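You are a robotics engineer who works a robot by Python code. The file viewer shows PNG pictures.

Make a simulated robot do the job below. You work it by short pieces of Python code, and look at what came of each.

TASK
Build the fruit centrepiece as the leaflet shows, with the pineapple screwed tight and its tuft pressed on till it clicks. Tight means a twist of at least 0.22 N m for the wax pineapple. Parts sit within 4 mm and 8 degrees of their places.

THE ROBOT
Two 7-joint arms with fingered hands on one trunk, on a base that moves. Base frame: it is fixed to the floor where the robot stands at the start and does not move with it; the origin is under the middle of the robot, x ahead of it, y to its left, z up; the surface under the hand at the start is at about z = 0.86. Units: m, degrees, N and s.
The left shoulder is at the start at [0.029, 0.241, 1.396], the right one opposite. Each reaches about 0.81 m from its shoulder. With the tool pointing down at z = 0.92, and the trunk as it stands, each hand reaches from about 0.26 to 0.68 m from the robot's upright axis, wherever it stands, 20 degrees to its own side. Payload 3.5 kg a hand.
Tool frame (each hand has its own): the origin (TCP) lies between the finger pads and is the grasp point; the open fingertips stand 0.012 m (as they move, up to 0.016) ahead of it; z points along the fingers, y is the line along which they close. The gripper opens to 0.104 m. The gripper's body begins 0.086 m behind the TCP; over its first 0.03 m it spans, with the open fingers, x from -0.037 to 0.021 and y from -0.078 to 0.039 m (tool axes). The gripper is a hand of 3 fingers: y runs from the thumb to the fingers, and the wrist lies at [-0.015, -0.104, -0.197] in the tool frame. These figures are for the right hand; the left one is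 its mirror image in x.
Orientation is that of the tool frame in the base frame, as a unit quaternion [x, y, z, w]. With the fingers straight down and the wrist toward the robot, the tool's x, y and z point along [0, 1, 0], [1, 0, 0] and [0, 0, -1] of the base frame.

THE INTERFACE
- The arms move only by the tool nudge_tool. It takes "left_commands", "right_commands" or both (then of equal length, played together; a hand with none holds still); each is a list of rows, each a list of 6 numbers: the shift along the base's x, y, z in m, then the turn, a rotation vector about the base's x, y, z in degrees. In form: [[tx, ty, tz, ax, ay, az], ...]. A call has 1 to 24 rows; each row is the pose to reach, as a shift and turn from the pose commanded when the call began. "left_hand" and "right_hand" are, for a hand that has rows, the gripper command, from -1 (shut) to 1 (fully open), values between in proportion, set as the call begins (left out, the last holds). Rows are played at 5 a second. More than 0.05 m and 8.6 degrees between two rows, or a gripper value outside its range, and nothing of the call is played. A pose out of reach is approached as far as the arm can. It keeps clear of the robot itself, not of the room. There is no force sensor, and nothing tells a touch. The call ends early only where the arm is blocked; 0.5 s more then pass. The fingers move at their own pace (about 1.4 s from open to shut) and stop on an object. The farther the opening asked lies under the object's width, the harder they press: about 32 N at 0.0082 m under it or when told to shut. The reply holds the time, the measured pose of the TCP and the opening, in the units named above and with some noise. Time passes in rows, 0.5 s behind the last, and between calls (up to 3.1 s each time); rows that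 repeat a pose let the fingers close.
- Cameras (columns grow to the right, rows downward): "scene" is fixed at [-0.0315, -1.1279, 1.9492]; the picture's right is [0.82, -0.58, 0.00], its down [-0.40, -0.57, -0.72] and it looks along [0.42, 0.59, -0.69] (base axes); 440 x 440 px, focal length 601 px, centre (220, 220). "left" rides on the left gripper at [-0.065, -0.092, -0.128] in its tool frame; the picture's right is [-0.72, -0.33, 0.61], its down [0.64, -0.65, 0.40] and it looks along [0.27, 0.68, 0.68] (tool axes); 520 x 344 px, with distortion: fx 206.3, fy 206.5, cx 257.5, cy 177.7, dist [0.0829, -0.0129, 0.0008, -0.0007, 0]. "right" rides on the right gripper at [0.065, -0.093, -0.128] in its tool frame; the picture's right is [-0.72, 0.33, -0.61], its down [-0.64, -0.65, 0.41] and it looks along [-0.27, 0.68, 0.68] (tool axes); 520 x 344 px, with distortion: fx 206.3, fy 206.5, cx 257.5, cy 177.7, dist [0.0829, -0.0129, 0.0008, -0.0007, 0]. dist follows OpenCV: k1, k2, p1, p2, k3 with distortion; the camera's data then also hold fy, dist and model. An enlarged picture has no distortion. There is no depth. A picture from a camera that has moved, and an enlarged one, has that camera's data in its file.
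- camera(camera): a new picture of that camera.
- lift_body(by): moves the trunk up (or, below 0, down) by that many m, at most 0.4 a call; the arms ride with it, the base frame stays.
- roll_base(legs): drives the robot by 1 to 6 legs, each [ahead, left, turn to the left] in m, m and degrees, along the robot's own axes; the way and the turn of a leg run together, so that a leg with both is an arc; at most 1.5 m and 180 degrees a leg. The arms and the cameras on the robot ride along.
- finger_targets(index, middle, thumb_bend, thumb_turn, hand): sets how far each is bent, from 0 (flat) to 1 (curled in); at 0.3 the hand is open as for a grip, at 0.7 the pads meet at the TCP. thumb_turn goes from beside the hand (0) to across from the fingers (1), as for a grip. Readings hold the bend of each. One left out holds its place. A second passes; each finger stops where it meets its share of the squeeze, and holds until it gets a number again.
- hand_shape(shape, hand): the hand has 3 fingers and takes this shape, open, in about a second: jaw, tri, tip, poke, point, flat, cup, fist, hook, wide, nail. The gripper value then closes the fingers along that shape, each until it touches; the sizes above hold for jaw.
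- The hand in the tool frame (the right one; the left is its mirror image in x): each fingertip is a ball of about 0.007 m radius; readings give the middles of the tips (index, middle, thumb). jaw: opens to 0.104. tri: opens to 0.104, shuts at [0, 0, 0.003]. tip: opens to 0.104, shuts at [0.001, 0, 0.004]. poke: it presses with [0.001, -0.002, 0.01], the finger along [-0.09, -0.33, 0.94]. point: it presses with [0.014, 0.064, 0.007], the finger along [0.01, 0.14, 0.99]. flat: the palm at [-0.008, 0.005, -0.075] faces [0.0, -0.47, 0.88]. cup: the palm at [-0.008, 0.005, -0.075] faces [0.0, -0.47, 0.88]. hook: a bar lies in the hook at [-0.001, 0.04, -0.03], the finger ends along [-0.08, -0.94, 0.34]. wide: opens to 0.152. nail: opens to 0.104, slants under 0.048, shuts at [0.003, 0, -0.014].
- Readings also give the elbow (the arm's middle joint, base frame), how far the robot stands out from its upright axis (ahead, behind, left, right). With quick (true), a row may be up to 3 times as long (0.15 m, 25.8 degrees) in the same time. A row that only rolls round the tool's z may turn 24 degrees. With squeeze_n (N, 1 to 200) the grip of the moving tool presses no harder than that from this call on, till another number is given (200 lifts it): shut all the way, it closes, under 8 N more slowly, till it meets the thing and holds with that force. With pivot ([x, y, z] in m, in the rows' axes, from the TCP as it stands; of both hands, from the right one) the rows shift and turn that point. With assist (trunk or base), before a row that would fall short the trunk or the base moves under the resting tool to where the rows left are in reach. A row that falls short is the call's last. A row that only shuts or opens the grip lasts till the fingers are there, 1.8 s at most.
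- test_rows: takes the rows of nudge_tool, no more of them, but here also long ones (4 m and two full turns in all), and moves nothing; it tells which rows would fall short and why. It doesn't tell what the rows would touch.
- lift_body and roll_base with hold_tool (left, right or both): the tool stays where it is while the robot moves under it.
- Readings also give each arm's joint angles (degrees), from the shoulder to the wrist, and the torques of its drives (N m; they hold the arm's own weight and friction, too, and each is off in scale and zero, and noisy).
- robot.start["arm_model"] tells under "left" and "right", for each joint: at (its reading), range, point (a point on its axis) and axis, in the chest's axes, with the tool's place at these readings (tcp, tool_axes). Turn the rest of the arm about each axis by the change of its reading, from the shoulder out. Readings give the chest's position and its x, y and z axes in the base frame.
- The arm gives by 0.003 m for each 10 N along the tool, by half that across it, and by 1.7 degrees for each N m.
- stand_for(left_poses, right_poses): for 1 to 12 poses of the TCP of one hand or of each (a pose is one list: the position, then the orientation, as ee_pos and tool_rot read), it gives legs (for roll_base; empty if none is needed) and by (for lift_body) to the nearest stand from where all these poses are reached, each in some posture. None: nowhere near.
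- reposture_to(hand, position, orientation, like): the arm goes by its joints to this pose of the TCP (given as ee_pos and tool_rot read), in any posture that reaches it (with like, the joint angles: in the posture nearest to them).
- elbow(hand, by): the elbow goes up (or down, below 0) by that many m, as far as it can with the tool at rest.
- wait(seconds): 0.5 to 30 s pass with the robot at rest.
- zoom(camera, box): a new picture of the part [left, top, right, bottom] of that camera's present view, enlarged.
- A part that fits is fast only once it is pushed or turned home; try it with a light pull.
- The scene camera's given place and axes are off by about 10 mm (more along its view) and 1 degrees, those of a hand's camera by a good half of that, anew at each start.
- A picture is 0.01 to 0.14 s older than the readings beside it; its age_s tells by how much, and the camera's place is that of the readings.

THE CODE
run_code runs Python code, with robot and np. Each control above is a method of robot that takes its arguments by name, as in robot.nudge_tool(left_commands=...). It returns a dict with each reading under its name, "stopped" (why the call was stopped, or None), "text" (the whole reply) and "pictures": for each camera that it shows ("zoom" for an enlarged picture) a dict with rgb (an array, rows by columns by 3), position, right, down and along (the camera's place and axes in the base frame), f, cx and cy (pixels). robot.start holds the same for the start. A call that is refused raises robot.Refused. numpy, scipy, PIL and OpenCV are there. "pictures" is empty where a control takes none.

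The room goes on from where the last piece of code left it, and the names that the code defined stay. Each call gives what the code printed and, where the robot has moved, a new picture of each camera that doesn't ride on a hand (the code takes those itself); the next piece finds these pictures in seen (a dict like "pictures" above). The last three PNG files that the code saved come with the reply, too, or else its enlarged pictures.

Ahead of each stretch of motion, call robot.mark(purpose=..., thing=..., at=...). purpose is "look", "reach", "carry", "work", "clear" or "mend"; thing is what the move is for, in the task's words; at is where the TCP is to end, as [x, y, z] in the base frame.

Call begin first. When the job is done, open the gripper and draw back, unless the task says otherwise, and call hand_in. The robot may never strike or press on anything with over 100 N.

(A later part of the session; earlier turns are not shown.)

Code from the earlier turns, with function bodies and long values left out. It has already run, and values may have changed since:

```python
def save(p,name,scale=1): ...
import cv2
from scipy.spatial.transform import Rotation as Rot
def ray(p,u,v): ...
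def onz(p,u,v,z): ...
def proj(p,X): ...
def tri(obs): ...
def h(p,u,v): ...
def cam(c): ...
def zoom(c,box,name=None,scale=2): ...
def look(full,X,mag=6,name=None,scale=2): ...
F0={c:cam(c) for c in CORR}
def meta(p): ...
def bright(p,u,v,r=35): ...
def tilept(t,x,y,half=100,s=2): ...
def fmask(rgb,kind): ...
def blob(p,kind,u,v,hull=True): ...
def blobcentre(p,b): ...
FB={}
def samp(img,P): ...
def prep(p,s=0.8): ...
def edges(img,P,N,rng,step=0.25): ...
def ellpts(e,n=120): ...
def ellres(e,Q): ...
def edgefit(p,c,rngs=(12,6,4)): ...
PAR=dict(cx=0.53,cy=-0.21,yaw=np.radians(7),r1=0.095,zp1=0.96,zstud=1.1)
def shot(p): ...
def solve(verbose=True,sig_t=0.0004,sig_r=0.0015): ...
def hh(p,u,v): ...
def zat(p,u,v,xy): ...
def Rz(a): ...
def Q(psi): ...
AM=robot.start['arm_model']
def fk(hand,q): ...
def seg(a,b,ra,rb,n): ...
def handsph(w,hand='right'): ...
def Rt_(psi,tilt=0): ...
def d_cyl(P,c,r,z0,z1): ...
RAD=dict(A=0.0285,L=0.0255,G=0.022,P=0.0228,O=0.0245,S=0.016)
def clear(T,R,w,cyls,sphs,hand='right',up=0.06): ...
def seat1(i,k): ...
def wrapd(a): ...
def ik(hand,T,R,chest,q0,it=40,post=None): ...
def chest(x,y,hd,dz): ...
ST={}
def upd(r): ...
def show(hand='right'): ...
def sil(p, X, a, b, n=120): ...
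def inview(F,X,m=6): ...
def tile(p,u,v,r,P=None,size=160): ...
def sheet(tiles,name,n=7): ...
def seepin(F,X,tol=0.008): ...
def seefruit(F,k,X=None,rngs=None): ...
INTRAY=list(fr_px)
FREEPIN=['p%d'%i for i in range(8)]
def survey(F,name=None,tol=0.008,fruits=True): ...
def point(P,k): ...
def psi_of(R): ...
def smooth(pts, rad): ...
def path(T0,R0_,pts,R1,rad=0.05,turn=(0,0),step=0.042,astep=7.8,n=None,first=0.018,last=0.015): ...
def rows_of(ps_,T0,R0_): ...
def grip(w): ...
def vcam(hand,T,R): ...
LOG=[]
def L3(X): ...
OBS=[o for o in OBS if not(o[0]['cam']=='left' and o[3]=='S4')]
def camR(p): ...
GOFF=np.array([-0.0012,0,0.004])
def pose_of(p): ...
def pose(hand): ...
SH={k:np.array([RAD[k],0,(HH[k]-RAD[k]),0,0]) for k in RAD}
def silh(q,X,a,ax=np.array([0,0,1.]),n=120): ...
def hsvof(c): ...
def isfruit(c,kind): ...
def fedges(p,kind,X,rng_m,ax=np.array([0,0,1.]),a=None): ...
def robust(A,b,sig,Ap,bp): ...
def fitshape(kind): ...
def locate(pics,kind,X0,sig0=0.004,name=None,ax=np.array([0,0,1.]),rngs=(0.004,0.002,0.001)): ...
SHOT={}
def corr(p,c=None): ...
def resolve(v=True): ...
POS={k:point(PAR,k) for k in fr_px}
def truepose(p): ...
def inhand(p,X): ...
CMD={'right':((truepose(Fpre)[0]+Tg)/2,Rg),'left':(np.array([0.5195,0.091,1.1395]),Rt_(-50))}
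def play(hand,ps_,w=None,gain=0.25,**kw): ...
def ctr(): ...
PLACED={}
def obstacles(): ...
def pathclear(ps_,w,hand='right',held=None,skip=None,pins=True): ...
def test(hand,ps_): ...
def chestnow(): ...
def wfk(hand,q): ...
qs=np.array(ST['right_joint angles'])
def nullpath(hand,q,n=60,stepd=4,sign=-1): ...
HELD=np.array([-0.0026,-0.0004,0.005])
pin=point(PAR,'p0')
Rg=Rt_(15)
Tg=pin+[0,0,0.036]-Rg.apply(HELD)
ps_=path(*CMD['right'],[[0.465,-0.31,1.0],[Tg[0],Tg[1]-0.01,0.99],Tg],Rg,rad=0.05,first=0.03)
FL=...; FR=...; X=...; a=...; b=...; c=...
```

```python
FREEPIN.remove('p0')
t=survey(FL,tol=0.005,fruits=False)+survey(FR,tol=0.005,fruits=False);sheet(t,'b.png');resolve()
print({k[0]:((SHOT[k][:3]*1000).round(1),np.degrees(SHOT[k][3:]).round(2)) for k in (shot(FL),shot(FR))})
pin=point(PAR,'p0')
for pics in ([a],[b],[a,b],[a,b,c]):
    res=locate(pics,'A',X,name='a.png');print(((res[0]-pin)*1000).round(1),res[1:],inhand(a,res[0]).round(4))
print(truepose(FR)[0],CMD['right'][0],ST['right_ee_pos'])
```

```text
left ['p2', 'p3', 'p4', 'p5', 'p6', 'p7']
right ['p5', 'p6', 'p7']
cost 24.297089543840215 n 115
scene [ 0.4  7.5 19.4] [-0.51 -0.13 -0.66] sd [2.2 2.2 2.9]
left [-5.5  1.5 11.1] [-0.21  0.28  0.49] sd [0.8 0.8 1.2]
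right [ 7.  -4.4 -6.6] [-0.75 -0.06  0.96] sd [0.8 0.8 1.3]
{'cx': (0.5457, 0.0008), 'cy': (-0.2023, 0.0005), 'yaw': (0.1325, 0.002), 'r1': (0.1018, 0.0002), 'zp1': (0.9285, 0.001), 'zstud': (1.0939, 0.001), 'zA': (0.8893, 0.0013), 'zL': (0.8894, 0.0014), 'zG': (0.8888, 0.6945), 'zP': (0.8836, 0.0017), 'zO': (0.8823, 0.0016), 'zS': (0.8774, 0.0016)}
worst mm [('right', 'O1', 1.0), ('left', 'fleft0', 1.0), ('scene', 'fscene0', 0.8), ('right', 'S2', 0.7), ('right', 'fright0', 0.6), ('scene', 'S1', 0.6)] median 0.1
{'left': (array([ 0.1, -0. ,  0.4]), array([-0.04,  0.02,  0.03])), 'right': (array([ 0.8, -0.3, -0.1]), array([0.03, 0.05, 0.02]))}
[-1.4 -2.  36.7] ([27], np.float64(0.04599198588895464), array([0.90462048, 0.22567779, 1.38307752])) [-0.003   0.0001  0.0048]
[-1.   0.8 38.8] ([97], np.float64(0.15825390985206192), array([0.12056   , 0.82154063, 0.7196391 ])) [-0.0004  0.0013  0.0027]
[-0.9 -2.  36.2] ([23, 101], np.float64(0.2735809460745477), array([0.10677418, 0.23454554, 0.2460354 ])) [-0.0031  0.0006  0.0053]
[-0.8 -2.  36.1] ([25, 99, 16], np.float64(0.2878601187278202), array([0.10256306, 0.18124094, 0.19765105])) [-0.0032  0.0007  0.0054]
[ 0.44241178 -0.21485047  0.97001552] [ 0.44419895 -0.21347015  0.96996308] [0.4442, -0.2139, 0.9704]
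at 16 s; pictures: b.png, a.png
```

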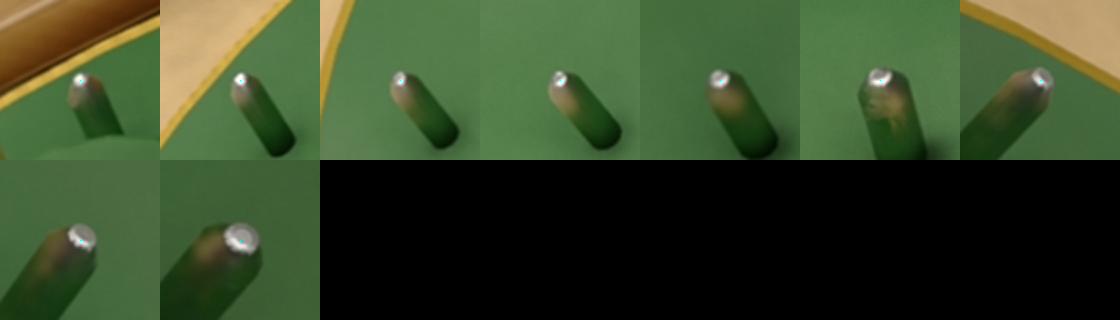

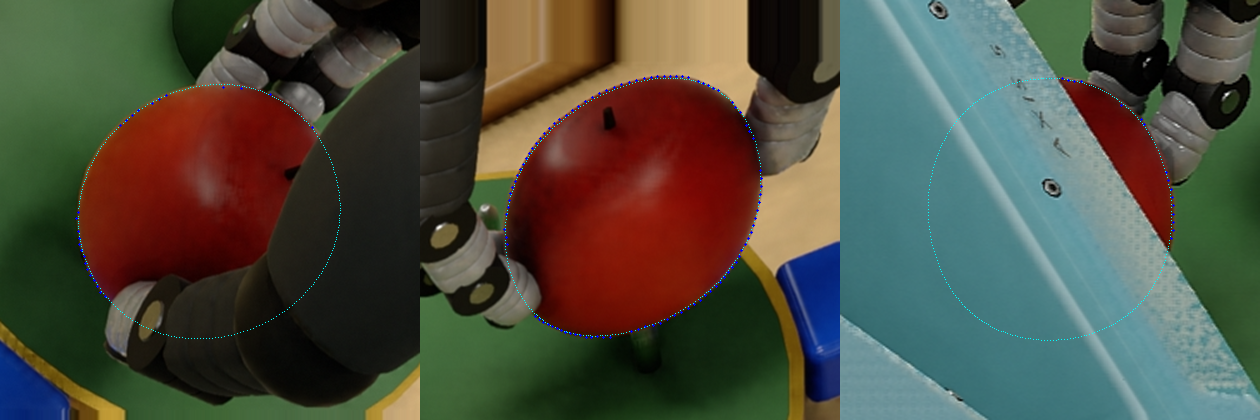

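```python
def force(hand,tau,tau0,q):
    cp,cR=chestnow();p,Rm,P,ax=fk(hand,q);J=np.vstack([(np.cross(ax,p-P)@cR.T).T,(ax@cR.T).T]);d=np.array(tau0)-np.array(tau)
    return np.linalg.lstsq(J[:3].T,d,rcond=None)[0].round(1)
Xa=locate([a,b],'A',X)[0];d=pin-Xa;T,R=CMD['right'];tau0=ST['right_joint torques']
Tt=T+[d[0],d[1],0]
ps_=[(Tt+[0,0,-z],R) for z in (0.002,0.006,0.011,0.017,0.023,0.027)]
play('right',ps_,gain=0);print(tau0,ST['right_joint torques'],force('right',ST['right_joint torques'],tau0,ST['right_joint angles']),ST['right_fingertips'])
def measure(kind,X,pinkey,name='a.png',scene=False,sig0=0.003):
    FR=cam('right');FL=cam('left');n=len(OBS)
    for Fx in (FL,FR):
        for k in FREEPIN:
            r=seepin(Fx,point(PAR,k),0.005)
            if r: OBS.append((meta(r[0]),r[1],r[2],k))
    resolve(False);pics=[look(FR,X,3),look(FL,X,5)]+([look(F0['scene'],X,6)] if scene else [])
    res=locate(pics,kind,X,sig0,name=name);pin=point(PAR,pinkey)
    print('  rel pin mm',((res[0]-pin)*1000).round(1),'edges',res[1],'mad %.2f'%res[2],'sd',res[3].round(2),'inhand',(inhand(pics[0],res[0])*1000).round(1),'tcp-cmd',((truepose(FR)[0]-CMD['right'][0])*1000).round(1),'lm',[o[0]['cam'][0]+o[3] for o in OBS[n:]])
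    return res[0],pics,FR,FL
Xa,pics,FR,FL=measure('A',Xa+[d[0],d[1],-0.027],'p0');save(pics[1],'b.png',2)
```

```text
right n=6 t=17.6 err [ 0.1  0.5 -1.1] [-2.1  0.7 -1.2] deg [ 0.02 -0.18 -0.06] w 0.0428 elb [ 0.33 -0.52  1.06] q [ 31  24 -68 128   1 -99  65] 
[9.8, -0.23, 4.87, 4.42, -0.67, 0.56, 0.07] [10.29, -0.38, 4.03, 4.52, -0.96, 0.65, 0.13] [-0.  -0.6  0.1] [[0.006, 0.0273, 0.0035], [-0.0113, 0.0287, 0.0041], [-0.0001, -0.0323, 0.0036]]
  rel pin mm [0.2 0.4 8.4] edges [20, 51] mad 0.20 sd [0.16 0.25 0.26] inhand [-3.6  0.7  5.2] tcp-cmd [-1.8 -0.4 -1.1] lm ['lp2', 'lp3', 'lp4', 'lp5', 'lp6', 'lp7', 'rp6', 'rp7']
at 18 s; pictures: scene, a.png, b.png
```

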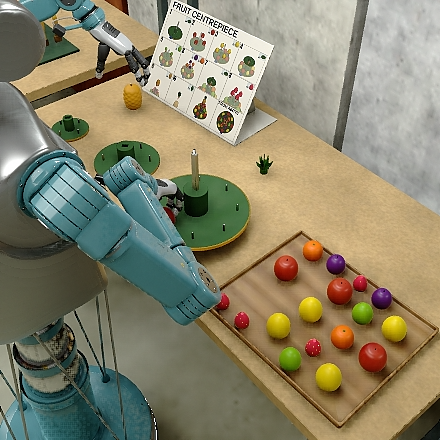

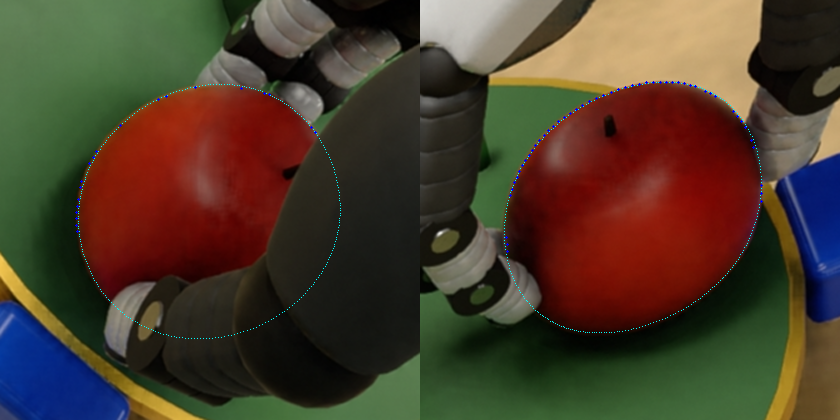

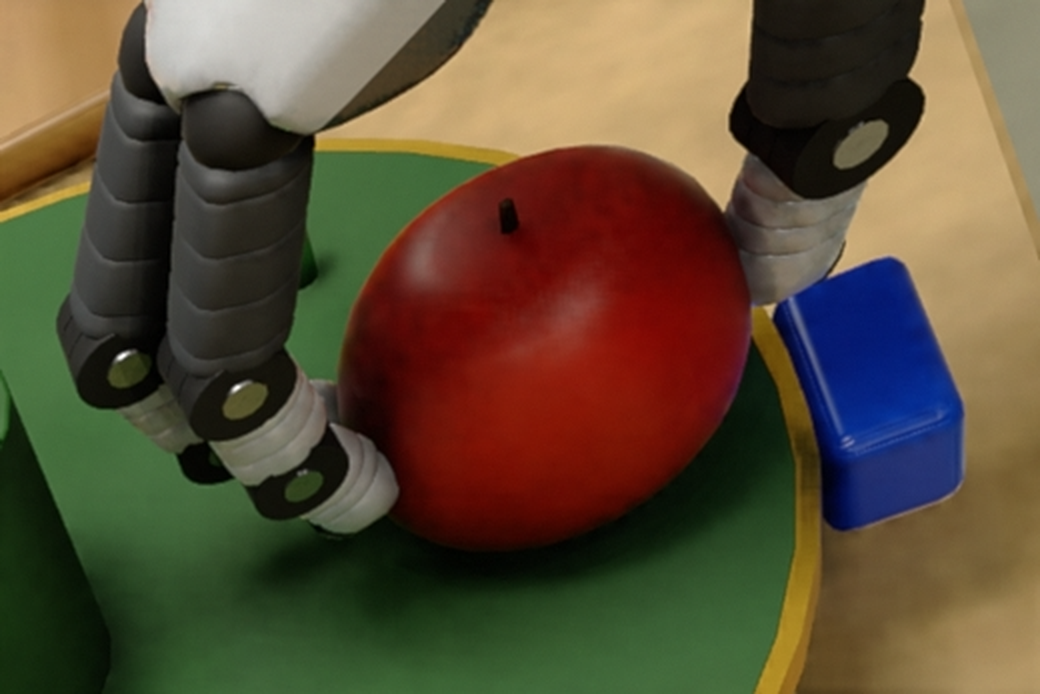

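```python
T,R=CMD['right'];robot.mark(purpose='work',thing='apple',at=L3(T-[0,0,0.003]));tau1=ST['right_joint torques']
play('right',[(T-[0,0,0.002],R),(T-[0,0,0.0035],R)],gain=0);print(force('right',ST['right_joint torques'],tau1,ST['right_joint angles']),ST['right_fingertips'])
Xa,pics,FR,FL=measure('A',Xa-[0,0,0.001],'p0')
```

```text
right n=2 t=18.4 err [-1.1  0.8  0.3] [-1.7  1.1 -0.4] deg [ 0.12 -0.19 -0.  ] w 0.0428 elb [ 0.33 -0.52  1.06] q [ 31  24 -68 128   1 -98  65] 
[ 0.5  0.8 -0.1] [[0.006, 0.0273, 0.0035], [-0.0113, 0.0287, 0.0041], [-0.0001, -0.0323, 0.0036]]
  rel pin mm [0.3 0.6 5.6] edges [17, 46] mad 0.14 sd [0.17 0.26 0.26] inhand [-3.7  0.5  5.1] tcp-cmd [-1.8 -0.  -0.6] lm ['lp2', 'lp3', 'lp4', 'lp5', 'lp6', 'lp7', 'rp6', 'rp7']
at 18 s; pictures: scene, a.png
```

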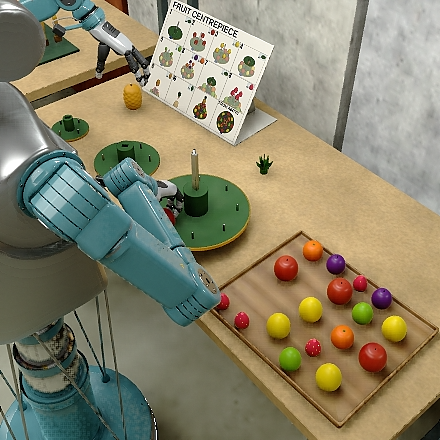

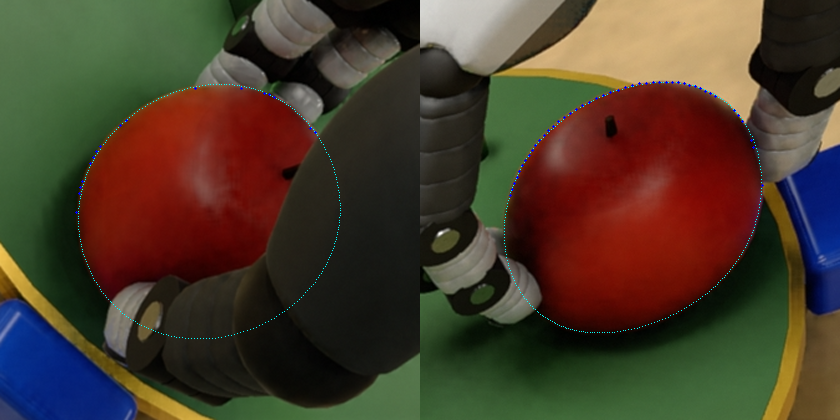

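```python
T,R=CMD['right']
play('right',[(T-[0,0,0.002],R),(T-[0,0,0.004],R)],gain=0);print(force('right',ST['right_joint torques'],tau1,ST['right_joint angles']),ST['right_fingertips'])
Xa,pics,FR,FL=measure('A',Xa-[0,0,0.001],'p0')
```

```text
right n=2 t=19.0 err [-0.2  0.3  3.8] [-1.4  1.3  2.7] deg [ 0.17 -0.25 -0.04] w 0.0434 elb [ 0.33 -0.52  1.06] q [ 31  24 -68 128   1 -98  65] 
[-0.5 -2.4 10.9] [[0.0055, 0.0279, 0.0039], [-0.0113, 0.0287, 0.0041], [0.0005, -0.0317, 0.0033]]
  rel pin mm [0.4 0.7 5.4] edges [13, 42] mad 0.13 sd [0.18 0.3  0.29] inhand [-3.8  0.3  4.6] tcp-cmd [-1.4  0.4  2.6] lm ['lp2', 'lp3', 'lp4', 'lp5', 'lp6', 'lp7', 'rp6', 'rp7']
at 19 s; pictures: scene, a.png
```

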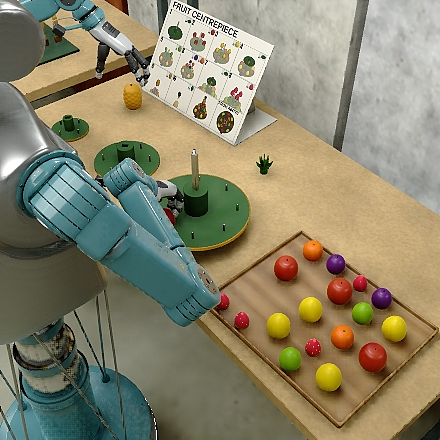

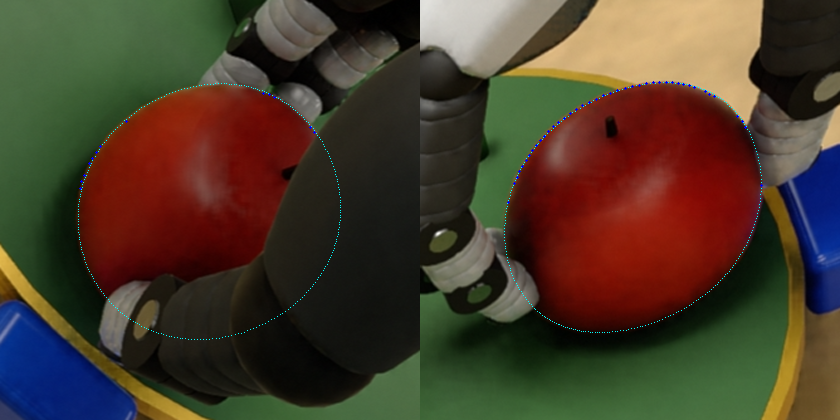

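```python
T,R=CMD['right']
play('right',[(T+[0,0,0.004],R),(T+[0,0,0.0065],R)],gain=0);print(force('right',ST['right_joint torques'],tau1,ST['right_joint angles']),ST['right_fingertips'])
Xa,pics,FR,FL=measure('A',Xa+[0,0,0.001],'p0')
```

```text
right n=2 t=19.8 err [ 0.5  0.5 -0.4] [-2.   1.4  0.5] deg [ 0.02 -0.17 -0.04] w 0.0434 elb [ 0.33 -0.52  1.06] q [ 31  24 -68 128   1 -99  65] 
[-0.4 -1.3 -0.9] [[0.0055, 0.0279, 0.0039], [-0.0113, 0.0287, 0.0041], [0.0005, -0.0317, 0.0033]]
  rel pin mm [0.2 0.7 7.9] edges [13, 46] mad 0.12 sd [0.17 0.28 0.28] inhand [-3.8  0.7  6.1] tcp-cmd [-2.   0.3 -0.1] lm ['lp2', 'lp3', 'lp4', 'lp5', 'lp6', 'lp7', 'rp6', 'rp7']
at 20 s; pictures: scene, a.png
```

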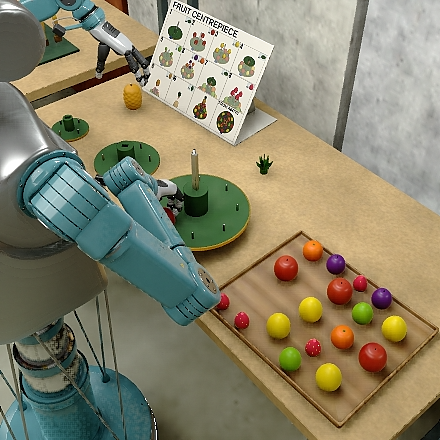

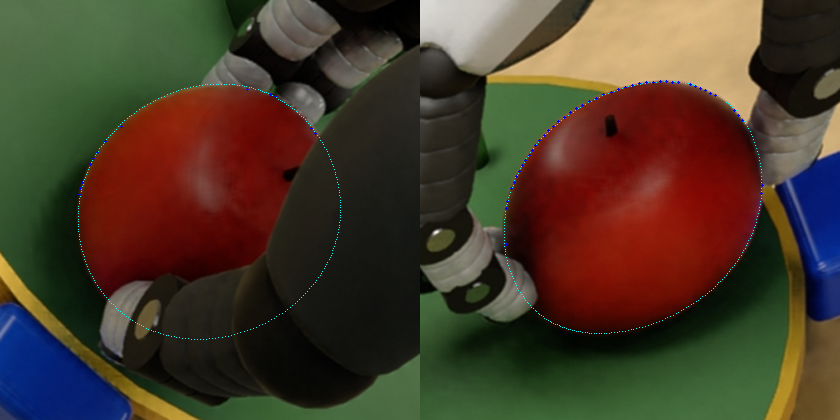

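```python
X1=np.array([0.737,-0.380,0.864]);p1=look(F0['scene'],X1);p2=FB['right','O1'][0]
CT=[]
for p,r in ((p1,70),(p2,35)):
    u,v=proj(corr(p),X1)[0];CT.append((p,u,v,r))
X2=point(PAR,'p6')-[0,0,0.01];p3=look(FL,X2);u,v=proj(corr(p3),X2)[0]
circ=lambda X,r:X+r*np.c_[np.cos(np.linspace(0,6.283,80)),np.sin(np.linspace(0,6.283,80)),np.zeros(80)]
t3=tile(p3,u,v,50,proj(corr(p3),circ(point(PAR,'p6')-[0,0,0.0196],0.003)),420)
sheet([tile(p,u,v,r,None,420) for p,u,v,r in CT]+[t3],'a.png')
```

```text
at 20 s; pictures: a.png
```

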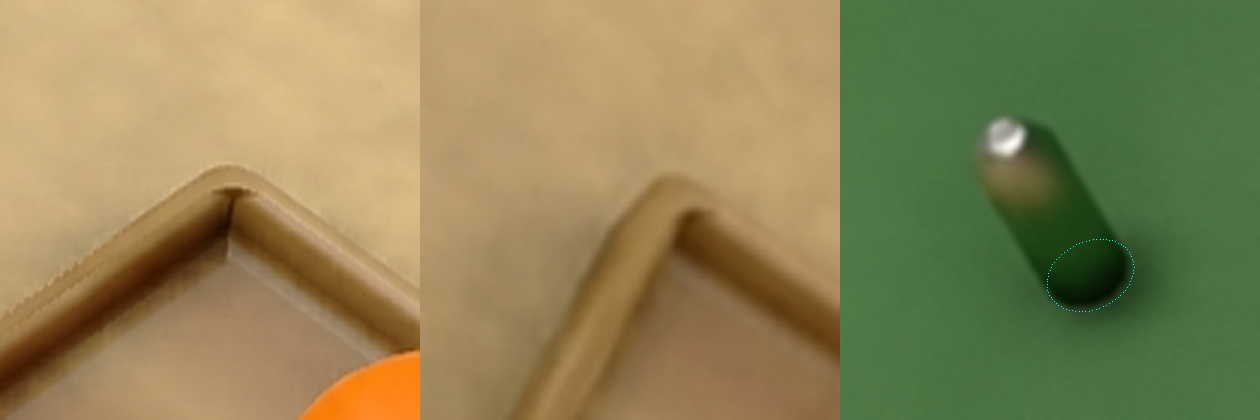

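```python
def tp(t,x,y,size=420):
    p,u,v,r=t;return (corr(p),u+(x-size/2+.5)*2*r/size,v+(y-size/2+.5)*2*r/size)
print(tri([tp(CT[0],229,228),tp(CT[1],255,245)]),tri([tp(CT[0],228,258),tp(CT[1],243,268)]),PAR['zA'],PAR['zp1'])
# table height from texture stereo between two hand camera shots
def ortho(p,c,z,half=0.04,res=0.0005):
    g=np.arange(-half,half,res);Yy,Xx=np.meshgrid(-g,-g);P=np.c_[(c[0]+Xx).ravel(),(c[1]+Yy).ravel(),np.full(Xx.size,z)];uv=proj(corr(p),P).astype(np.float32)
    return cv2.remap(p['rgb'],uv[:,0].reshape(Xx.shape),uv[:,1].reshape(Xx.shape),cv2.INTER_CUBIC)
def hp(im):
    g=np.log(im.astype(np.float32).mean(2)+1);g=cv2.GaussianBlur(g,(0,0),2)-cv2.GaussianBlur(g,(0,0),10);return (g-g.mean())/g.std()
for c in ([0.72,-0.06],[0.62,-0.015]):
    X=np.array([*c,0.86]);pa=look(FL,X,3);pb=look(F0['scene'],X,4)
    zs=np.arange(0.85,0.871,0.001);cc=[(hp(ortho(pa,c,z,0.03))*hp(ortho(pb,c,z,0.03))).mean() for z in zs];print(c,zs[np.argmax(cc)],np.round(cc,2))
```

```text
(array([ 0.7340232 , -0.38702676,  0.86785851]), [np.float64(0.00010753711541114692), np.float64(0.00010753711541126283)]) (array([ 0.73378025, -0.38796729,  0.86297838]), [np.float64(1.9470798836751703e-05), np.float64(1.947079883692546e-05)]) 0.8887700701362945 0.9278764102642076
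[0.72, -0.06] 0.868 [-0.02 -0.05 -0.08 -0.1  -0.07  0.    0.11  0.2   0.27  0.25  0.18  0.08
 -0.01 -0.07 -0.03  0.1   0.21  0.27  0.28  0.22  0.14  0.05]
[0.62, -0.015] 0.867 [-0.09 -0.07 -0.04 -0.02  0.01  0.03  0.04  0.05  0.05  0.03  0.   -0.03
 -0.04 -0.03  0.01  0.07  0.12  0.15  0.14  0.11  0.06  0.03]
at 20 s; pictures: 337_zoom.png, 338_zoom.png, 339_zoom.png
```

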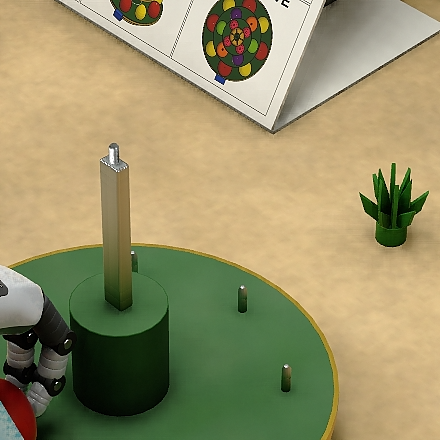

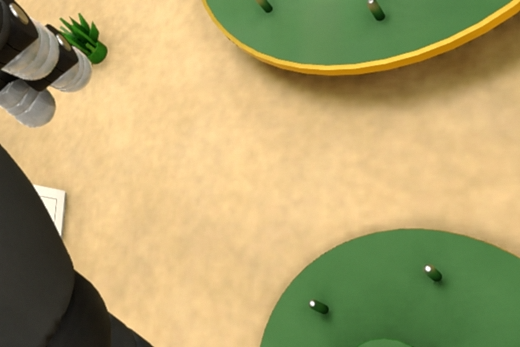

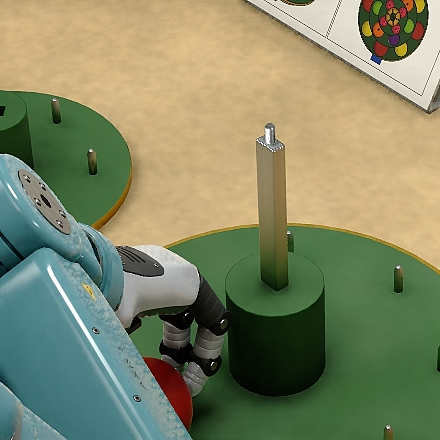

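```python
PAIRS={'left':[],'right':[]}
def play(hand,ps_,w=None,gain=0.3,**kw):
    T,R=CMD[hand];a={hand+'_commands':rows_of(ps_,T,R)}
    if w is not None: a[hand+'_hand']=grip(w)
    r=upd(robot.nudge_tool(**a,**kw));Tg,Rg=ps_[-1];LOG.append(dict(ST))
    T1,R1=np.array(ST[hand+'_ee_pos']),Rot.from_quat(ST[hand+'_tool_rot'])
    e=T1-Tg;er=(R1*Rg.inv()).as_rotvec()
    if r['stopped']: gain=1
    CMD[hand]=(Tg+gain*e,Rot.from_rotvec(gain*er)*Rg)
    print('%s n=%d t=%.1f err'%(hand,len(ps_),ST['t']),(e*1000).round(1),'deg',np.degrees(er).round(2),'w',ST[hand+'_grip_width'],'elb',np.round(ST[hand+'_elbow'],2),'q',np.round(ST[hand+'_joint angles']).astype(int),r['stopped'] or '')
    if r['stopped']: print(r['text']);raise RuntimeError('stopped')
    return r
def refresh():
    for k in INTRAY: POS[k]=point(PAR,k)
    for kind in RAD:
        if any(k[0]==kind for k in INTRAY): fitshape(kind)
def plan_pick(k,psi,w,via,zup=None,tilt=0,goff=None,rad=0.05,turn=(0.045,0.05)):
    Rg=Rt_(psi,tilt);Tg=POS[k]-Rg.apply(GOFF if goff is None else goff);T0=CMD['right'][0]
    pts=[[T0[0],T0[1],zup]]+[list(v) for v in via]+[[Tg[0],Tg[1],max(Tg[2]+0.075,0.97)],Tg]
    ps_=[CMD['right']]+path(*CMD['right'],pts,Rg,rad=rad,turn=turn,first=0.025,last=0.02)
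    print('pick',k,'rows',len(ps_),'clear',pathclear(ps_,w));return ps_
T,R=CMD['right']
play('right',[(T-[0,0,0.003],R),(T-[0,0,0.0048],R)],gain=0);print(force('right',ST['right_joint torques'],tau1,ST['right_joint angles']))
PLACED['p0']=('A1',point(PAR,'p0')+[0,0,0.0055]);refresh()
GOFF=np.array([-0.0018,-0.0008,0.004])
ps_=plan_pick('A2',75,0.07,[[0.46,-0.31,1.0]],zup=1.01);test('right',ps_)
```

```text
right n=2 t=20.5 err [0.5 1.6 2.3] deg [ 0.12 -0.18 -0.03] w 0.0434 elb [ 0.33 -0.52  1.06] q [ 31  24 -68 128   1 -98  65] 
[ 0.4 -0.3  2.9]
A [27.6  -0.14  6.95  1.26 -5.22] n 412 mad 0.131 {'A2': [-0.2, 0.1, 0.0], 'A3': [-0.2, 0.1, 0.0], 'A4': [-0.1, 0.3, 0.0]}
L [24.91 -1.31  7.06  5.11 -2.02] n 588 mad 0.151 {'L1': [-0.2, 0.1, 0.0], 'L2': [-0.1, -0.0, 0.0], 'L3': [-0.1, -0.2, 0.0], 'L4': [-0.2, -0.2, 0.0]}
G [22.    1.28  4.37  6.04  0.52] n 199 mad 0.099 {'G1': [-0.2, 0.2, -3.1], 'G2': [0.3, 0.3, -3.1]}
P [21.86 -0.96  5.13  3.75 -2.67] n 309 mad 0.166 {'P1': [-0.2, 0.1, 0.0], 'P2': [-0.2, -0.2, 0.0]}
O [23.65  0.07  5.73 -2.58  0.23] n 314 mad 0.182 {'O1': [-0.2, -0.2, 0.0], 'O2': [-0.4, -0.2, 0.0]}
S [15.98 -2.45  6.23 12.35 -2.27] n 582 mad 0.165 {'S1': [0.0, 0.2, 0.0], 'S2': [-0.0, 0.4, 0.0], 'S3': [-0.0, -0.2, 0.0], 'S4': [-0.4, -0.3, 0.0]}
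pick A2 rows 13 clear [2, 2, 10, 25, 37, 53, 56, 56, 65, 48, 23, 6, 2]
at 21 s; pictures: scene
```

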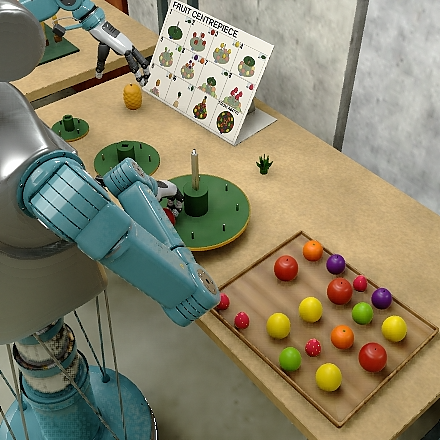

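```python
def release(thing,w):
    robot.mark(purpose='clear',thing=thing,at=L3(CMD['right'][0]));play('right',[CMD['right']],w=w,gain=0)
NAME=dict(A='apple',L='lemon',G='lime',P='plum',O='orange',S='strawberry')
def do_pick(k,ps_,w):
    robot.mark(purpose='reach',thing=NAME[k[0]],at=L3(ps_[-1][0]));play('right',ps_[1:],w=w)
    FR=cam('right');p=look(FR,POS[k],3);res=locate([p],k[0],POS[k],0.0015,name='a.png')
    T,R=CMD['right'];ih=inhand(p,res[0]);print('  pre-grasp: located-POS',((res[0]-POS[k])*1000).round(1),res[1],'inhand(cam frame)',(ih*1000).round(1),'rel CMD',(R.inv().apply(POS[k]-T)*1000).round(1))
    PAIRS['right'].append((meta(FR),ST['right_ee_pos'],ST['right_tool_rot']))
    return p
release('apple',0.07)
p=do_pick('A2',ps_,0.07)
FL=cam('left');b=look(FL,PLACED['p0'][1],5);res=locate([b],'A',PLACED['p0'][1],[0.0007,0.0007,0.004],name='b.png');print((res[0]-point(PAR,'p0'))*1000,res[1:])
```

```text
right n=1 t=22.0 err [ 0.3  0.8 -1. ] deg [ 0.12 -0.18 -0.03] w 0.0698 elb [ 0.33 -0.52  1.06] q [ 31  24 -68 128   1 -98  65] 
right n=12 t=24.9 err [ 0.6 -0.4 -1.5] deg [ 0.11 -0.01  0.05] w 0.0693 elb [ 0.34 -0.65  1.16] q [ 41  52 -49  74  97 -59 -66] 
  pre-grasp: located-POS [-1.   1.1  1. ] [54] inhand(cam frame) [-1.6 -0.3  1.7] rel CMD [-1.6 -0.7  3.6]
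[0.98914567 0.06224566 5.24803758] ([65], np.float64(0.08523524298012228), array([0.12718459, 0.65908235, 0.57557447]))
at 25 s; pictures: scene, a.png, b.png
```

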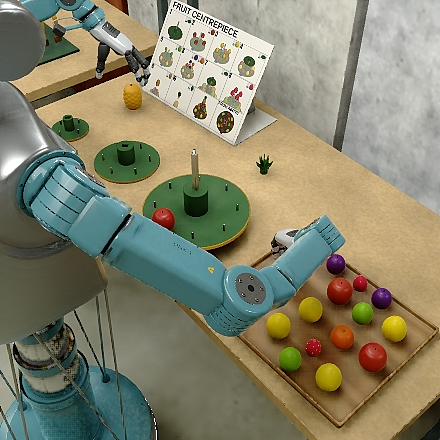

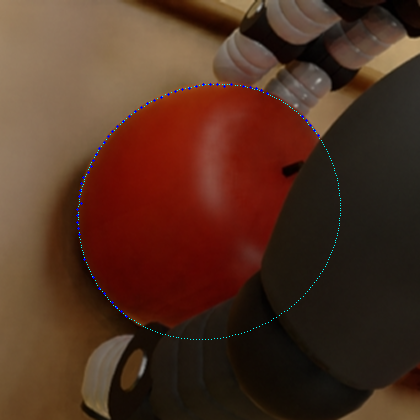

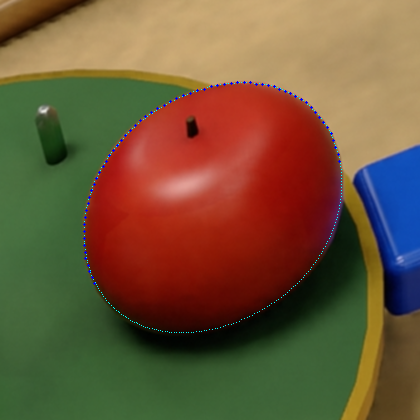

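```python
def seatz(k): return 0.0055+(POS[k][2]-PAR['zA'])
def close(sq=20):
    play('right',[CMD['right']],w=0,squeeze_n=sq,gain=0.1);print('  tips',ST['right_fingertips'])
def plan_carry(k,pinkey,psi,via,zup,tilt=0,held=None,rad=0.05,turn=(0.05,0.04),gap=0.006,zend=None):
    global HELD,HELDR
    T0,R0c=CMD['right'];HELD=R0c.inv().apply(POS[k]-T0) if held is None else held
    Rg=Rt_(psi,tilt);Xh=point(PAR,pinkey)+[0,0,seatz(k)+0.019+gap];Tg=Xh-Rg.apply(HELD)
    pts=[[T0[0],T0[1],zup]]+[list(v) for v in via]+[[Tg[0],Tg[1],zend or Tg[2]+0.03],Tg]
    ps_=path(*CMD['right'],pts,Rg,rad=rad,turn=turn,first=0.02,last=0.015)
    print('carry',k,'rows',len(ps_),'clear',pathclear(ps_,2*RAD[k[0]]-0.006,held=np.r_[HELD,RAD[k[0]]],skip=POS[k]));return ps_
def do_carry(k,pinkey,ps_):
    robot.mark(purpose='carry',thing=NAME[k[0]],at=L3(ps_[-1][0]-[0,0,0.025]));play('right',ps_)
    if k in INTRAY: INTRAY.remove(k)
    if pinkey in FREEPIN: FREEPIN.remove(pinkey)
    T,R=CMD['right'];print('  tips',ST['right_fingertips'])
    return measure(k[0],T+R.apply(HELD),pinkey,scene=True)
ps_=plan_carry('A2','p4',80,[],0.985)
if test('right',ps_):
    close();Xa,pics,FR,FL=do_carry('A2','p4',ps_)
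```

```text
carry A2 rows 11 clear [37, 42, 56, 74, 64, 49, 34, 30, 32, 16, 1]
right n=1 t=26.2 err [ 0.3 -0.4 -0.6] deg [-0.03  0.    0.04] w 0.0486 elb [ 0.34 -0.65  1.16] q [ 41  52 -49  74  97 -59 -66] 
  tips [[0.0059, 0.0311, 0.004], [-0.011, 0.0311, 0.0039], [-0.0004, -0.0327, 0.0034]]
right n=11 t=28.9 err [-0.7 -0.3 -1.6] deg [-0.21  0.25 -0.1 ] w 0.0446 elb [ 0.44 -0.48  1.16] q [ 61  19 -60  68  76 -63 -37] 
  tips [[0.0059, 0.0311, 0.004], [-0.0118, 0.0301, 0.0039], [-0.0008, -0.0311, 0.0025]]
  rel pin mm [ 1.2  0.2 28.7] edges [41, 57, 31] mad 0.11 sd [0.13 0.16 0.19] inhand [-2.8  0.7  3.1] tcp-cmd [-0.9 -1.  -1.4] lm ['lp1', 'lp2', 'lp3', 'lp5', 'lp6', 'lp7', 'rp3', 'rp5', 'rp6', 'rp7']
at 29 s; pictures: scene, a.png
```

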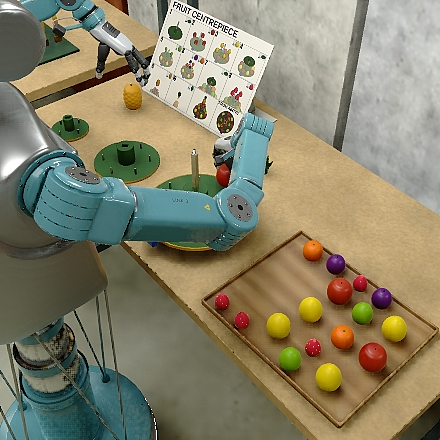

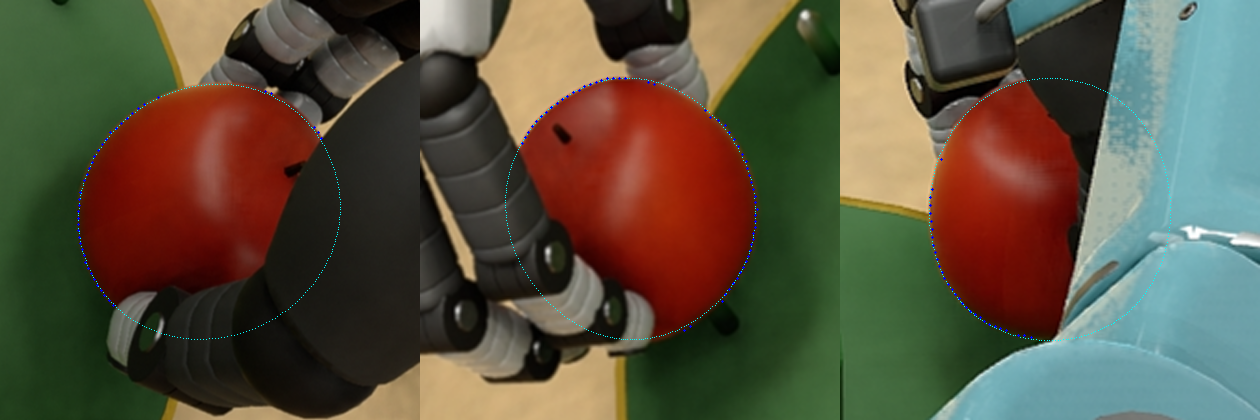

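```python
def insert(k,pinkey,Xa,press=0.002,seat=None):
    pin=point(PAR,pinkey);seat=seatz(k) if seat is None else seat;d=pin-Xa;T,R=CMD['right'];tau0=ST['right_joint torques'];dz=Xa[2]-pin[2]-seat+press
    zs=[0.002,0.006]+list(np.linspace(0.006,dz,4)[1:])
    play('right',[(T+[d[0],d[1],-z],R) for z in zs],gain=0);f=force('right',ST['right_joint torques'],tau0,ST['right_joint angles']);print('  force',f,'tips',ST['right_fingertips'])
    X,pics,FR,FL=measure(k[0],pin+[0,0,seat],pinkey,scene=True,sig0=0.002);e=X-pin-[0,0,seat]
    ok=np.linalg.norm(e[:2])<0.002 and e[2]<0.0012;print('  seat err',(e*1000).round(1),ok)
    if ok: PLACED[pinkey]=(k,pin+[0,0,seat])
    return ok
if insert('A2','p4',Xa):
    CMD['right']=(CMD['right'][0],CMD['right'][1])
    release('apple',0.069)
    for a in (-45,-40,35,50,135): print(a,pathclear([(POS['A3']-Rt_(a).apply(GOFF),Rt_(a))]*2,0.069,skip=POS['A3'])[1])
    ps_=plan_pick('A3',-42,0.069,[[0.67,-0.33,1.01]],zup=1.0);test('right',ps_)
```

```text
right n=5 t=30.2 err [1.4 0.4 0.9] deg [-0.04  0.05 -0.18] w 0.0449 elb [ 0.43 -0.48  1.15] q [ 60  19 -61  65  77 -60 -40] 
  force [-1.8 -2.5  4.1] tips [[0.0058, 0.0306, 0.0044], [-0.0109, 0.0304, 0.004], [0.0003, -0.0319, 0.0029]]
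  rel pin mm [-0.2  0.2  5.2] edges [17, 49, 23] mad 0.11 sd [0.14 0.19 0.21] inhand [-2.1  0.7  2.9] tcp-cmd [-0.4 -0.9  0.6] lm ['lp1', 'lp2', 'lp3', 'lp5', 'lp6', 'lp7', 'rp3', 'rp5', 'rp7']
  seat err [-0.2  0.2  0.1] True
right n=1 t=31.6 err [1.3 0.4 0.4] deg [-0.04  0.05 -0.18] w 0.0688 elb [ 0.43 -0.48  1.15] q [ 60  19 -61  65  77 -60 -40] 
-45 7
-40 4
35 5
50 5
135 17
pick A3 rows 21 clear [2, 2, 9, 19, 25, 34, 51, 74, 94, 101, 95, 79, 70, 67, 64, 60, 49, 37, 22, 5, 2]
at 32 s; pictures: scene, a.png
```

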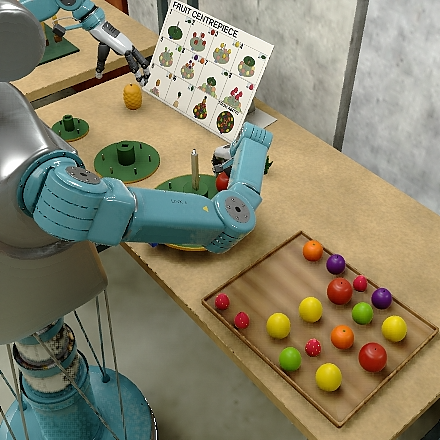

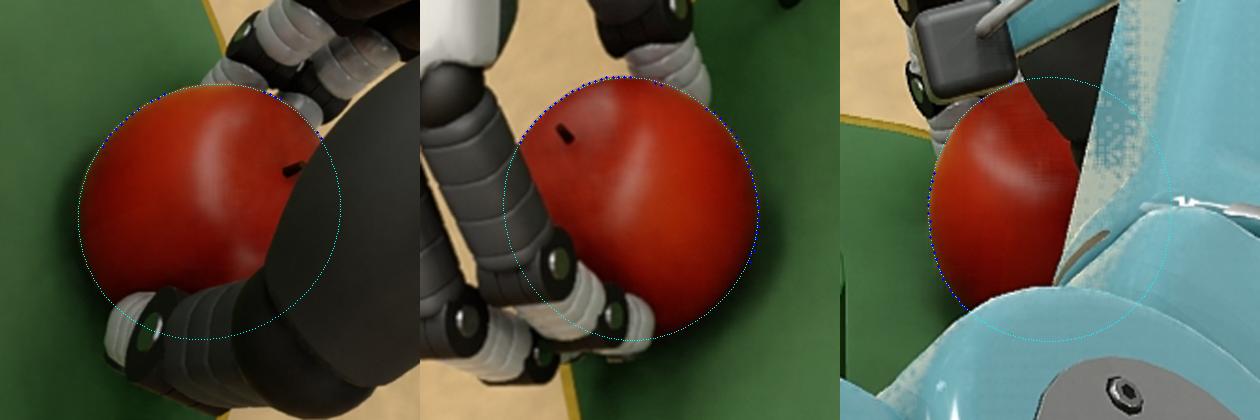

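```python
def bestpsi(k,w,lo,hi,tilt=0):
    sv=CMD['right'];out=[]
    cy,sp=obstacles();sp=[s for s in sp if np.linalg.norm(s[0]-POS[k])>0.01]
    for a in range(lo,hi+1,5): out.append((a,int(1000*clear(POS[k]-Rt_(a,tilt).apply(GOFF),Rt_(a,tilt),w,cy,sp))))
    print(k,out)
bestpsi('A3',0.069,25,70)
ps_=plan_pick('A3',45,0.069,[[0.67,-0.33,1.0]],zup=1.0)
if test('right',ps_):
    p=do_pick('A3',ps_,0.069)
    ps_=plan_carry('A3','p6',15,[[0.49,-0.33,1.0],[0.445,-0.2,1.02],[0.475,-0.12,1.005]],1.0,zend=0.995);print(test('right',ps_))
```

```text
A3 [(25, 0), (30, 2), (35, 5), (40, 5), (45, 4), (50, 5), (55, 5), (60, 4), (65, 4), (70, 5)]
pick A3 rows 15 clear [2, 2, 9, 17, 26, 49, 76, 89, 77, 61, 57, 43, 22, 5, 2]
right n=14 t=34.9 err [0.3 0.  2.5] deg [-0.17  0.19 -0.03] w 0.0689 elb [ 0.34 -0.65  1.17] q [ 42  54 -44  58  97 -52 -57] 
  pre-grasp: located-POS [-2.   0.   0.9] [59] inhand(cam frame) [-1.6 -0.4  4.6] rel CMD [-1.7 -0.9  4.8]
carry A3 rows 19 clear [14, 25, 44, 64, 72, 80, 99, 92, 71, 60, 47, 34, 21, 18, 23, 42, 36, 16, 1]
True
at 35 s; pictures: scene, a.png
```

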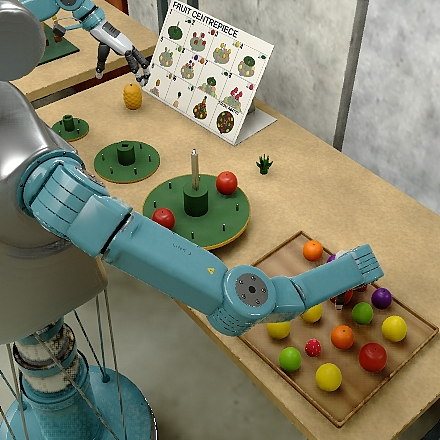

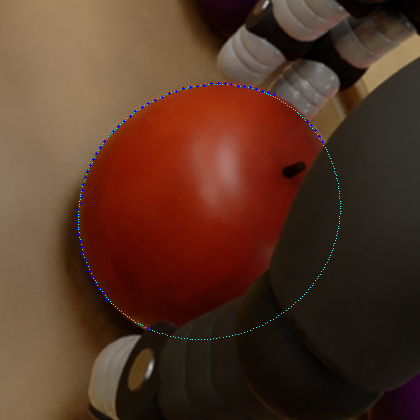

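```python
close();Xa,pics,FR,FL=do_carry('A3','p6',ps_)
```

```text
right n=1 t=36.7 err [0.1 0.1 2.3] deg [-0.16  0.03 -0.02] w 0.0445 elb [ 0.34 -0.65  1.17] q [ 42  54 -44  58  97 -52 -56] 
  tips [[0.0053, 0.0291, 0.004], [-0.0121, 0.0293, 0.0036], [-0.0011, -0.0324, 0.0034]]
right n=19 t=40.9 err [-0.1  0.5 -2.1] deg [-0.14 -0.18  0.11] w 0.0436 elb [ 0.39 -0.41  1.1 ] q [ 48   5 -69  98  10 -92  64] 
  tips [[0.0053, 0.0291, 0.004], [-0.0121, 0.0293, 0.0036], [-0.0011, -0.0324, 0.0034]]
  rel pin mm [-1.5  1.3 27.8] edges [19, 54, 1] mad 0.14 sd [0.25 0.34 0.54] inhand [-1.3 -0.3  5.2] tcp-cmd [-2.   0.6 -1.2] lm ['lp1', 'lp7', 'rp7']
at 41 s; pictures: scene, a.png
```

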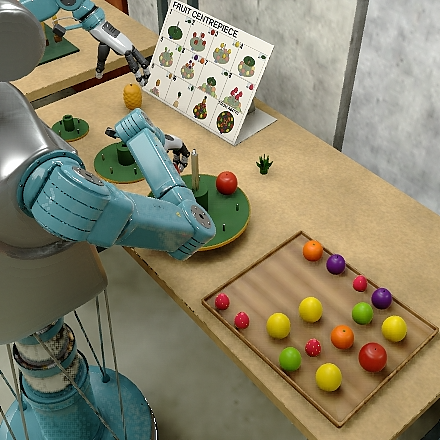

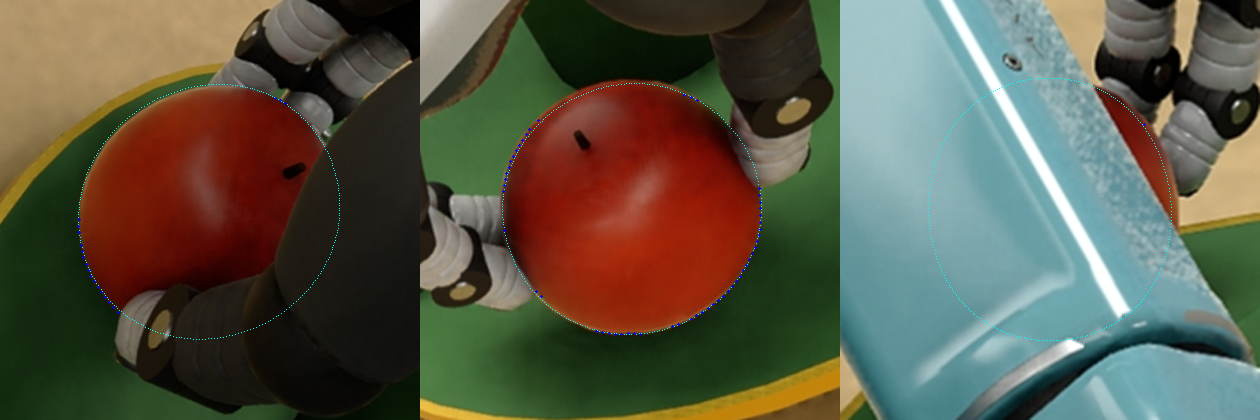

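```python
seenk={}
for o in OBS:
    if o[0]['cam']=='left' and abs(o[0]['position'][1]-0.12)<0.01: seenk.setdefault(shot(o[0]),[o[0],0])[1]+=1
for k,(m,n) in seenk.items():
    q=corr(m);print(n,np.round(m['position'],4),q['position'].round(4),np.round(m['along'],4),q['along'].round(4),proj(q,point(PAR,'p6')+[0,0,0.02]).round(2))
```

```text
8 [0.4091 0.1207 1.267 ] [0.42   0.1203 1.2636] [ 0.6496 -0.3516 -0.674 ] [ 0.6457 -0.3497 -0.6788] [[-103.82  549.66]]
6 [0.409  0.1203 1.2684] [0.42   0.1197 1.2643] [ 0.6502 -0.349  -0.6748] [ 0.6459 -0.3461 -0.6805] [[287.58 598.63]]
6 [0.4089 0.1203 1.2684] [0.4199 0.1197 1.2644] [ 0.6501 -0.3489 -0.6749] [ 0.6459 -0.3458 -0.6806] [[287.06 598.14]]
6 [0.4088 0.1204 1.2684] [0.4199 0.1197 1.2643] [ 0.6502 -0.3489 -0.6748] [ 0.6458 -0.346  -0.6806] [[286.78 598.12]]
6 [0.4088 0.1211 1.2671] [0.4197 0.1197 1.2638] [ 0.6502 -0.3485 -0.6751] [ 0.6461 -0.347  -0.6798] [[289.12 604.53]]
6 [0.4092 0.1213 1.267 ] [0.42   0.1199 1.2637] [ 0.6499 -0.3485 -0.6754] [ 0.6457 -0.347  -0.6802] [[286.72 603.52]]
6 [0.4099 0.1199 1.2675] [0.4202 0.1194 1.2639] [ 0.6505 -0.3486 -0.6748] [ 0.6459 -0.3466 -0.6803] [[ 45.92 658.63]]
6 [0.4097 0.1201 1.2675] [0.4202 0.1196 1.2639] [ 0.6505 -0.3485 -0.6749] [ 0.6458 -0.3463 -0.6804] [[ 45.69 658.03]]
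2 [0.4098 0.1199 1.2675] [0.4202 0.1193 1.2638] [ 0.6505 -0.3486 -0.6749] [ 0.6456 -0.3468 -0.6804] [[ 45.34 659.04]]
at 41 s; pictures: none, as the robot has not moved
```

```python
ks=list(seenk);LEFTREF={k:seenk[ks[-3]][0][k] for k in('position','right','down','along')}
for o in OBS:
    if shot(o[0]) in ks[1:]: o[0].update(LEFTREF)
_cam=cam;_zoom=zoom
def cam(c):
    p=_cam(c)
    if c=='left' and LEFTREF: p['raw']={k:p[k] for k in LEFTREF};p.update(LEFTREF)
    return p
def zoom(c,box,name=None,scale=2):
    p=_zoom(c,box,name,scale)
    if c=='left' and LEFTREF: p.update(LEFTREF)
    return p
def meta(p): return {k:v for k,v in p.items() if k not in('rgb','reply','_g','raw')}
def fedges(p,kind,X,rng_m,ax=np.array([0,0,1.]),a=None):
    q=corr(p);uv,n2,N,nz,mpp=silh(q,X,SH[kind] if a is None else a,ax)
    if '_g' not in p: p['_g']=prep(p)
    m=np.median(mpp);rng=max(3,rng_m/m);Qe,g,t=edges(p['_g'],uv,n2,rng);rgb=p['rgb'].astype(np.float32);off=max(3,0.0009/m)
    ci=samp(rgb,Qe-n2*off);ci2=samp(rgb,Qe-n2*off*2.5);co=samp(rgb,Qe+n2*off);H,Sx,V=hsvof(co);Hh,W=rgb.shape[:2]
    green=(H>85)&(H<160)&(Sx>0.3)&(V>0.03)
    ok=(isfruit(ci,kind)|isfruit(ci2,kind))&(green|(~isfruit(co,kind)&(Sx>0.27)&(V>0.1)&(H<70)))&(g>0.03)&(np.abs(t)<rng-1.3)&(Qe[:,0]>4)&(Qe[:,1]>4)&(Qe[:,0]<W-5)&(Qe[:,1]<Hh-5)
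    return N[ok],nz[ok],(t*mpp)[ok],Qe[ok],m
def locate2(pics,kind,X0,sig0=0.003,name=None,sigs=None,rngs=(0.004,0.0025,0.0015,0.001)):
    ax=np.array([0,0,1.]);n=len(pics);sigs=sigs or [dict(scene=0.0004,left=0.0003,right=0.0007)[p['cam']] for p in pics]
    y=np.zeros(3+3*n);W=np.diag(1/np.r_[np.broadcast_to(sig0,3),np.repeat(sigs,3)])
    for rng in rngs:
        E=[fedges(p,kind,X0+y[:3]+y[3+3*i:6+3*i],rng) for i,p in enumerate(pics)];A=[]
        for i,e in enumerate(E):
            M=np.zeros((len(e[0]),3+3*n));M[:,:3]=e[0];M[:,3+3*i:6+3*i]=e[0];A.append(M)
        A=np.vstack(A);b=np.concatenate([e[2] for e in E]);sg=np.concatenate([np.full(len(e[2]),0.0001+0.4*e[4]) for e in E]);f=rng/0.001
        x,res,Cv=robust(A,b,sg*f,W*3/f,-W@y*3/f);y=y+x
    if name:
        tiles=[]
        for i,(p,e) in enumerate(zip(pics,E)):
            q=corr(p);uv=silh(q,X0+y[:3]+y[3+3*i:6+3*i],SH[kind],ax,300)[0];u,v=uv.mean(0);r=int(np.abs(uv-[u,v]).max()*1.6);t=tile(p,u,v,r,uv,330)
            for x_,y_ in (e[3]-[u,v])*330/(2*r)+164.5: cv2.circle(t,(int(round(x_)),int(round(y_))),1,(0,0,255),-1)
            tiles.append(t)
        sheet(tiles,name,3)
    return X0+y[:3],[len(e[2]) for e in E],np.median(np.abs(res))*1000,np.sqrt(np.diag(Cv))[:3]*3000,(y[3:].reshape(-1,3)*1000).round(1).tolist()
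def measure(kind,X,pinkey,name='a.png',scene=True,sig0=0.003):
    FR=cam('right');FL=cam('left');n=len(OBS)
    for Fx in (FL,FR):
        for k in FREEPIN:
            r=seepin(Fx,point(PAR,k),0.004)
            if r: OBS.append((meta(r[0]),r[1],r[2],k,2 if Fx is FL else 1))
    resolve(False);pics=[look(FR,X,3),look(FL,X,5)]+([look(F0['scene'],X,6)] if scene else [])
    res=locate2(pics,kind,X,sig0,name=name);pin=point(PAR,pinkey)
    print('  rel pin mm',((res[0]-pin)*1000).round(1),'edges',res[1],'mad %.2f'%res[2],'sd',res[3].round(2),'nuis',res[4],'inhand',(CMD['right'][1].inv().apply(res[0]-CMD['right'][0])*1000).round(1),'lm',[o[0]['cam'][0]+o[3] for o in OBS[n:]])
    return res[0],pics,FR,FL
Xa,pics,FR,FL=measure('A',Xa,'p6')
```

```text
rel pin mm [-1.8  2.  29. ] edges [49, 88, 0] mad 0.12 sd [0.38 0.47 0.7 ] nuis [[-0.6, -0.9, -0.1], [0.1, 0.2, 0.0], [0.0, 0.0, -0.0]] inhand [ 0.4 -2.3  5. ] lm ['lp1', 'lp7', 'rp7']
at 41 s; pictures: a.png
```

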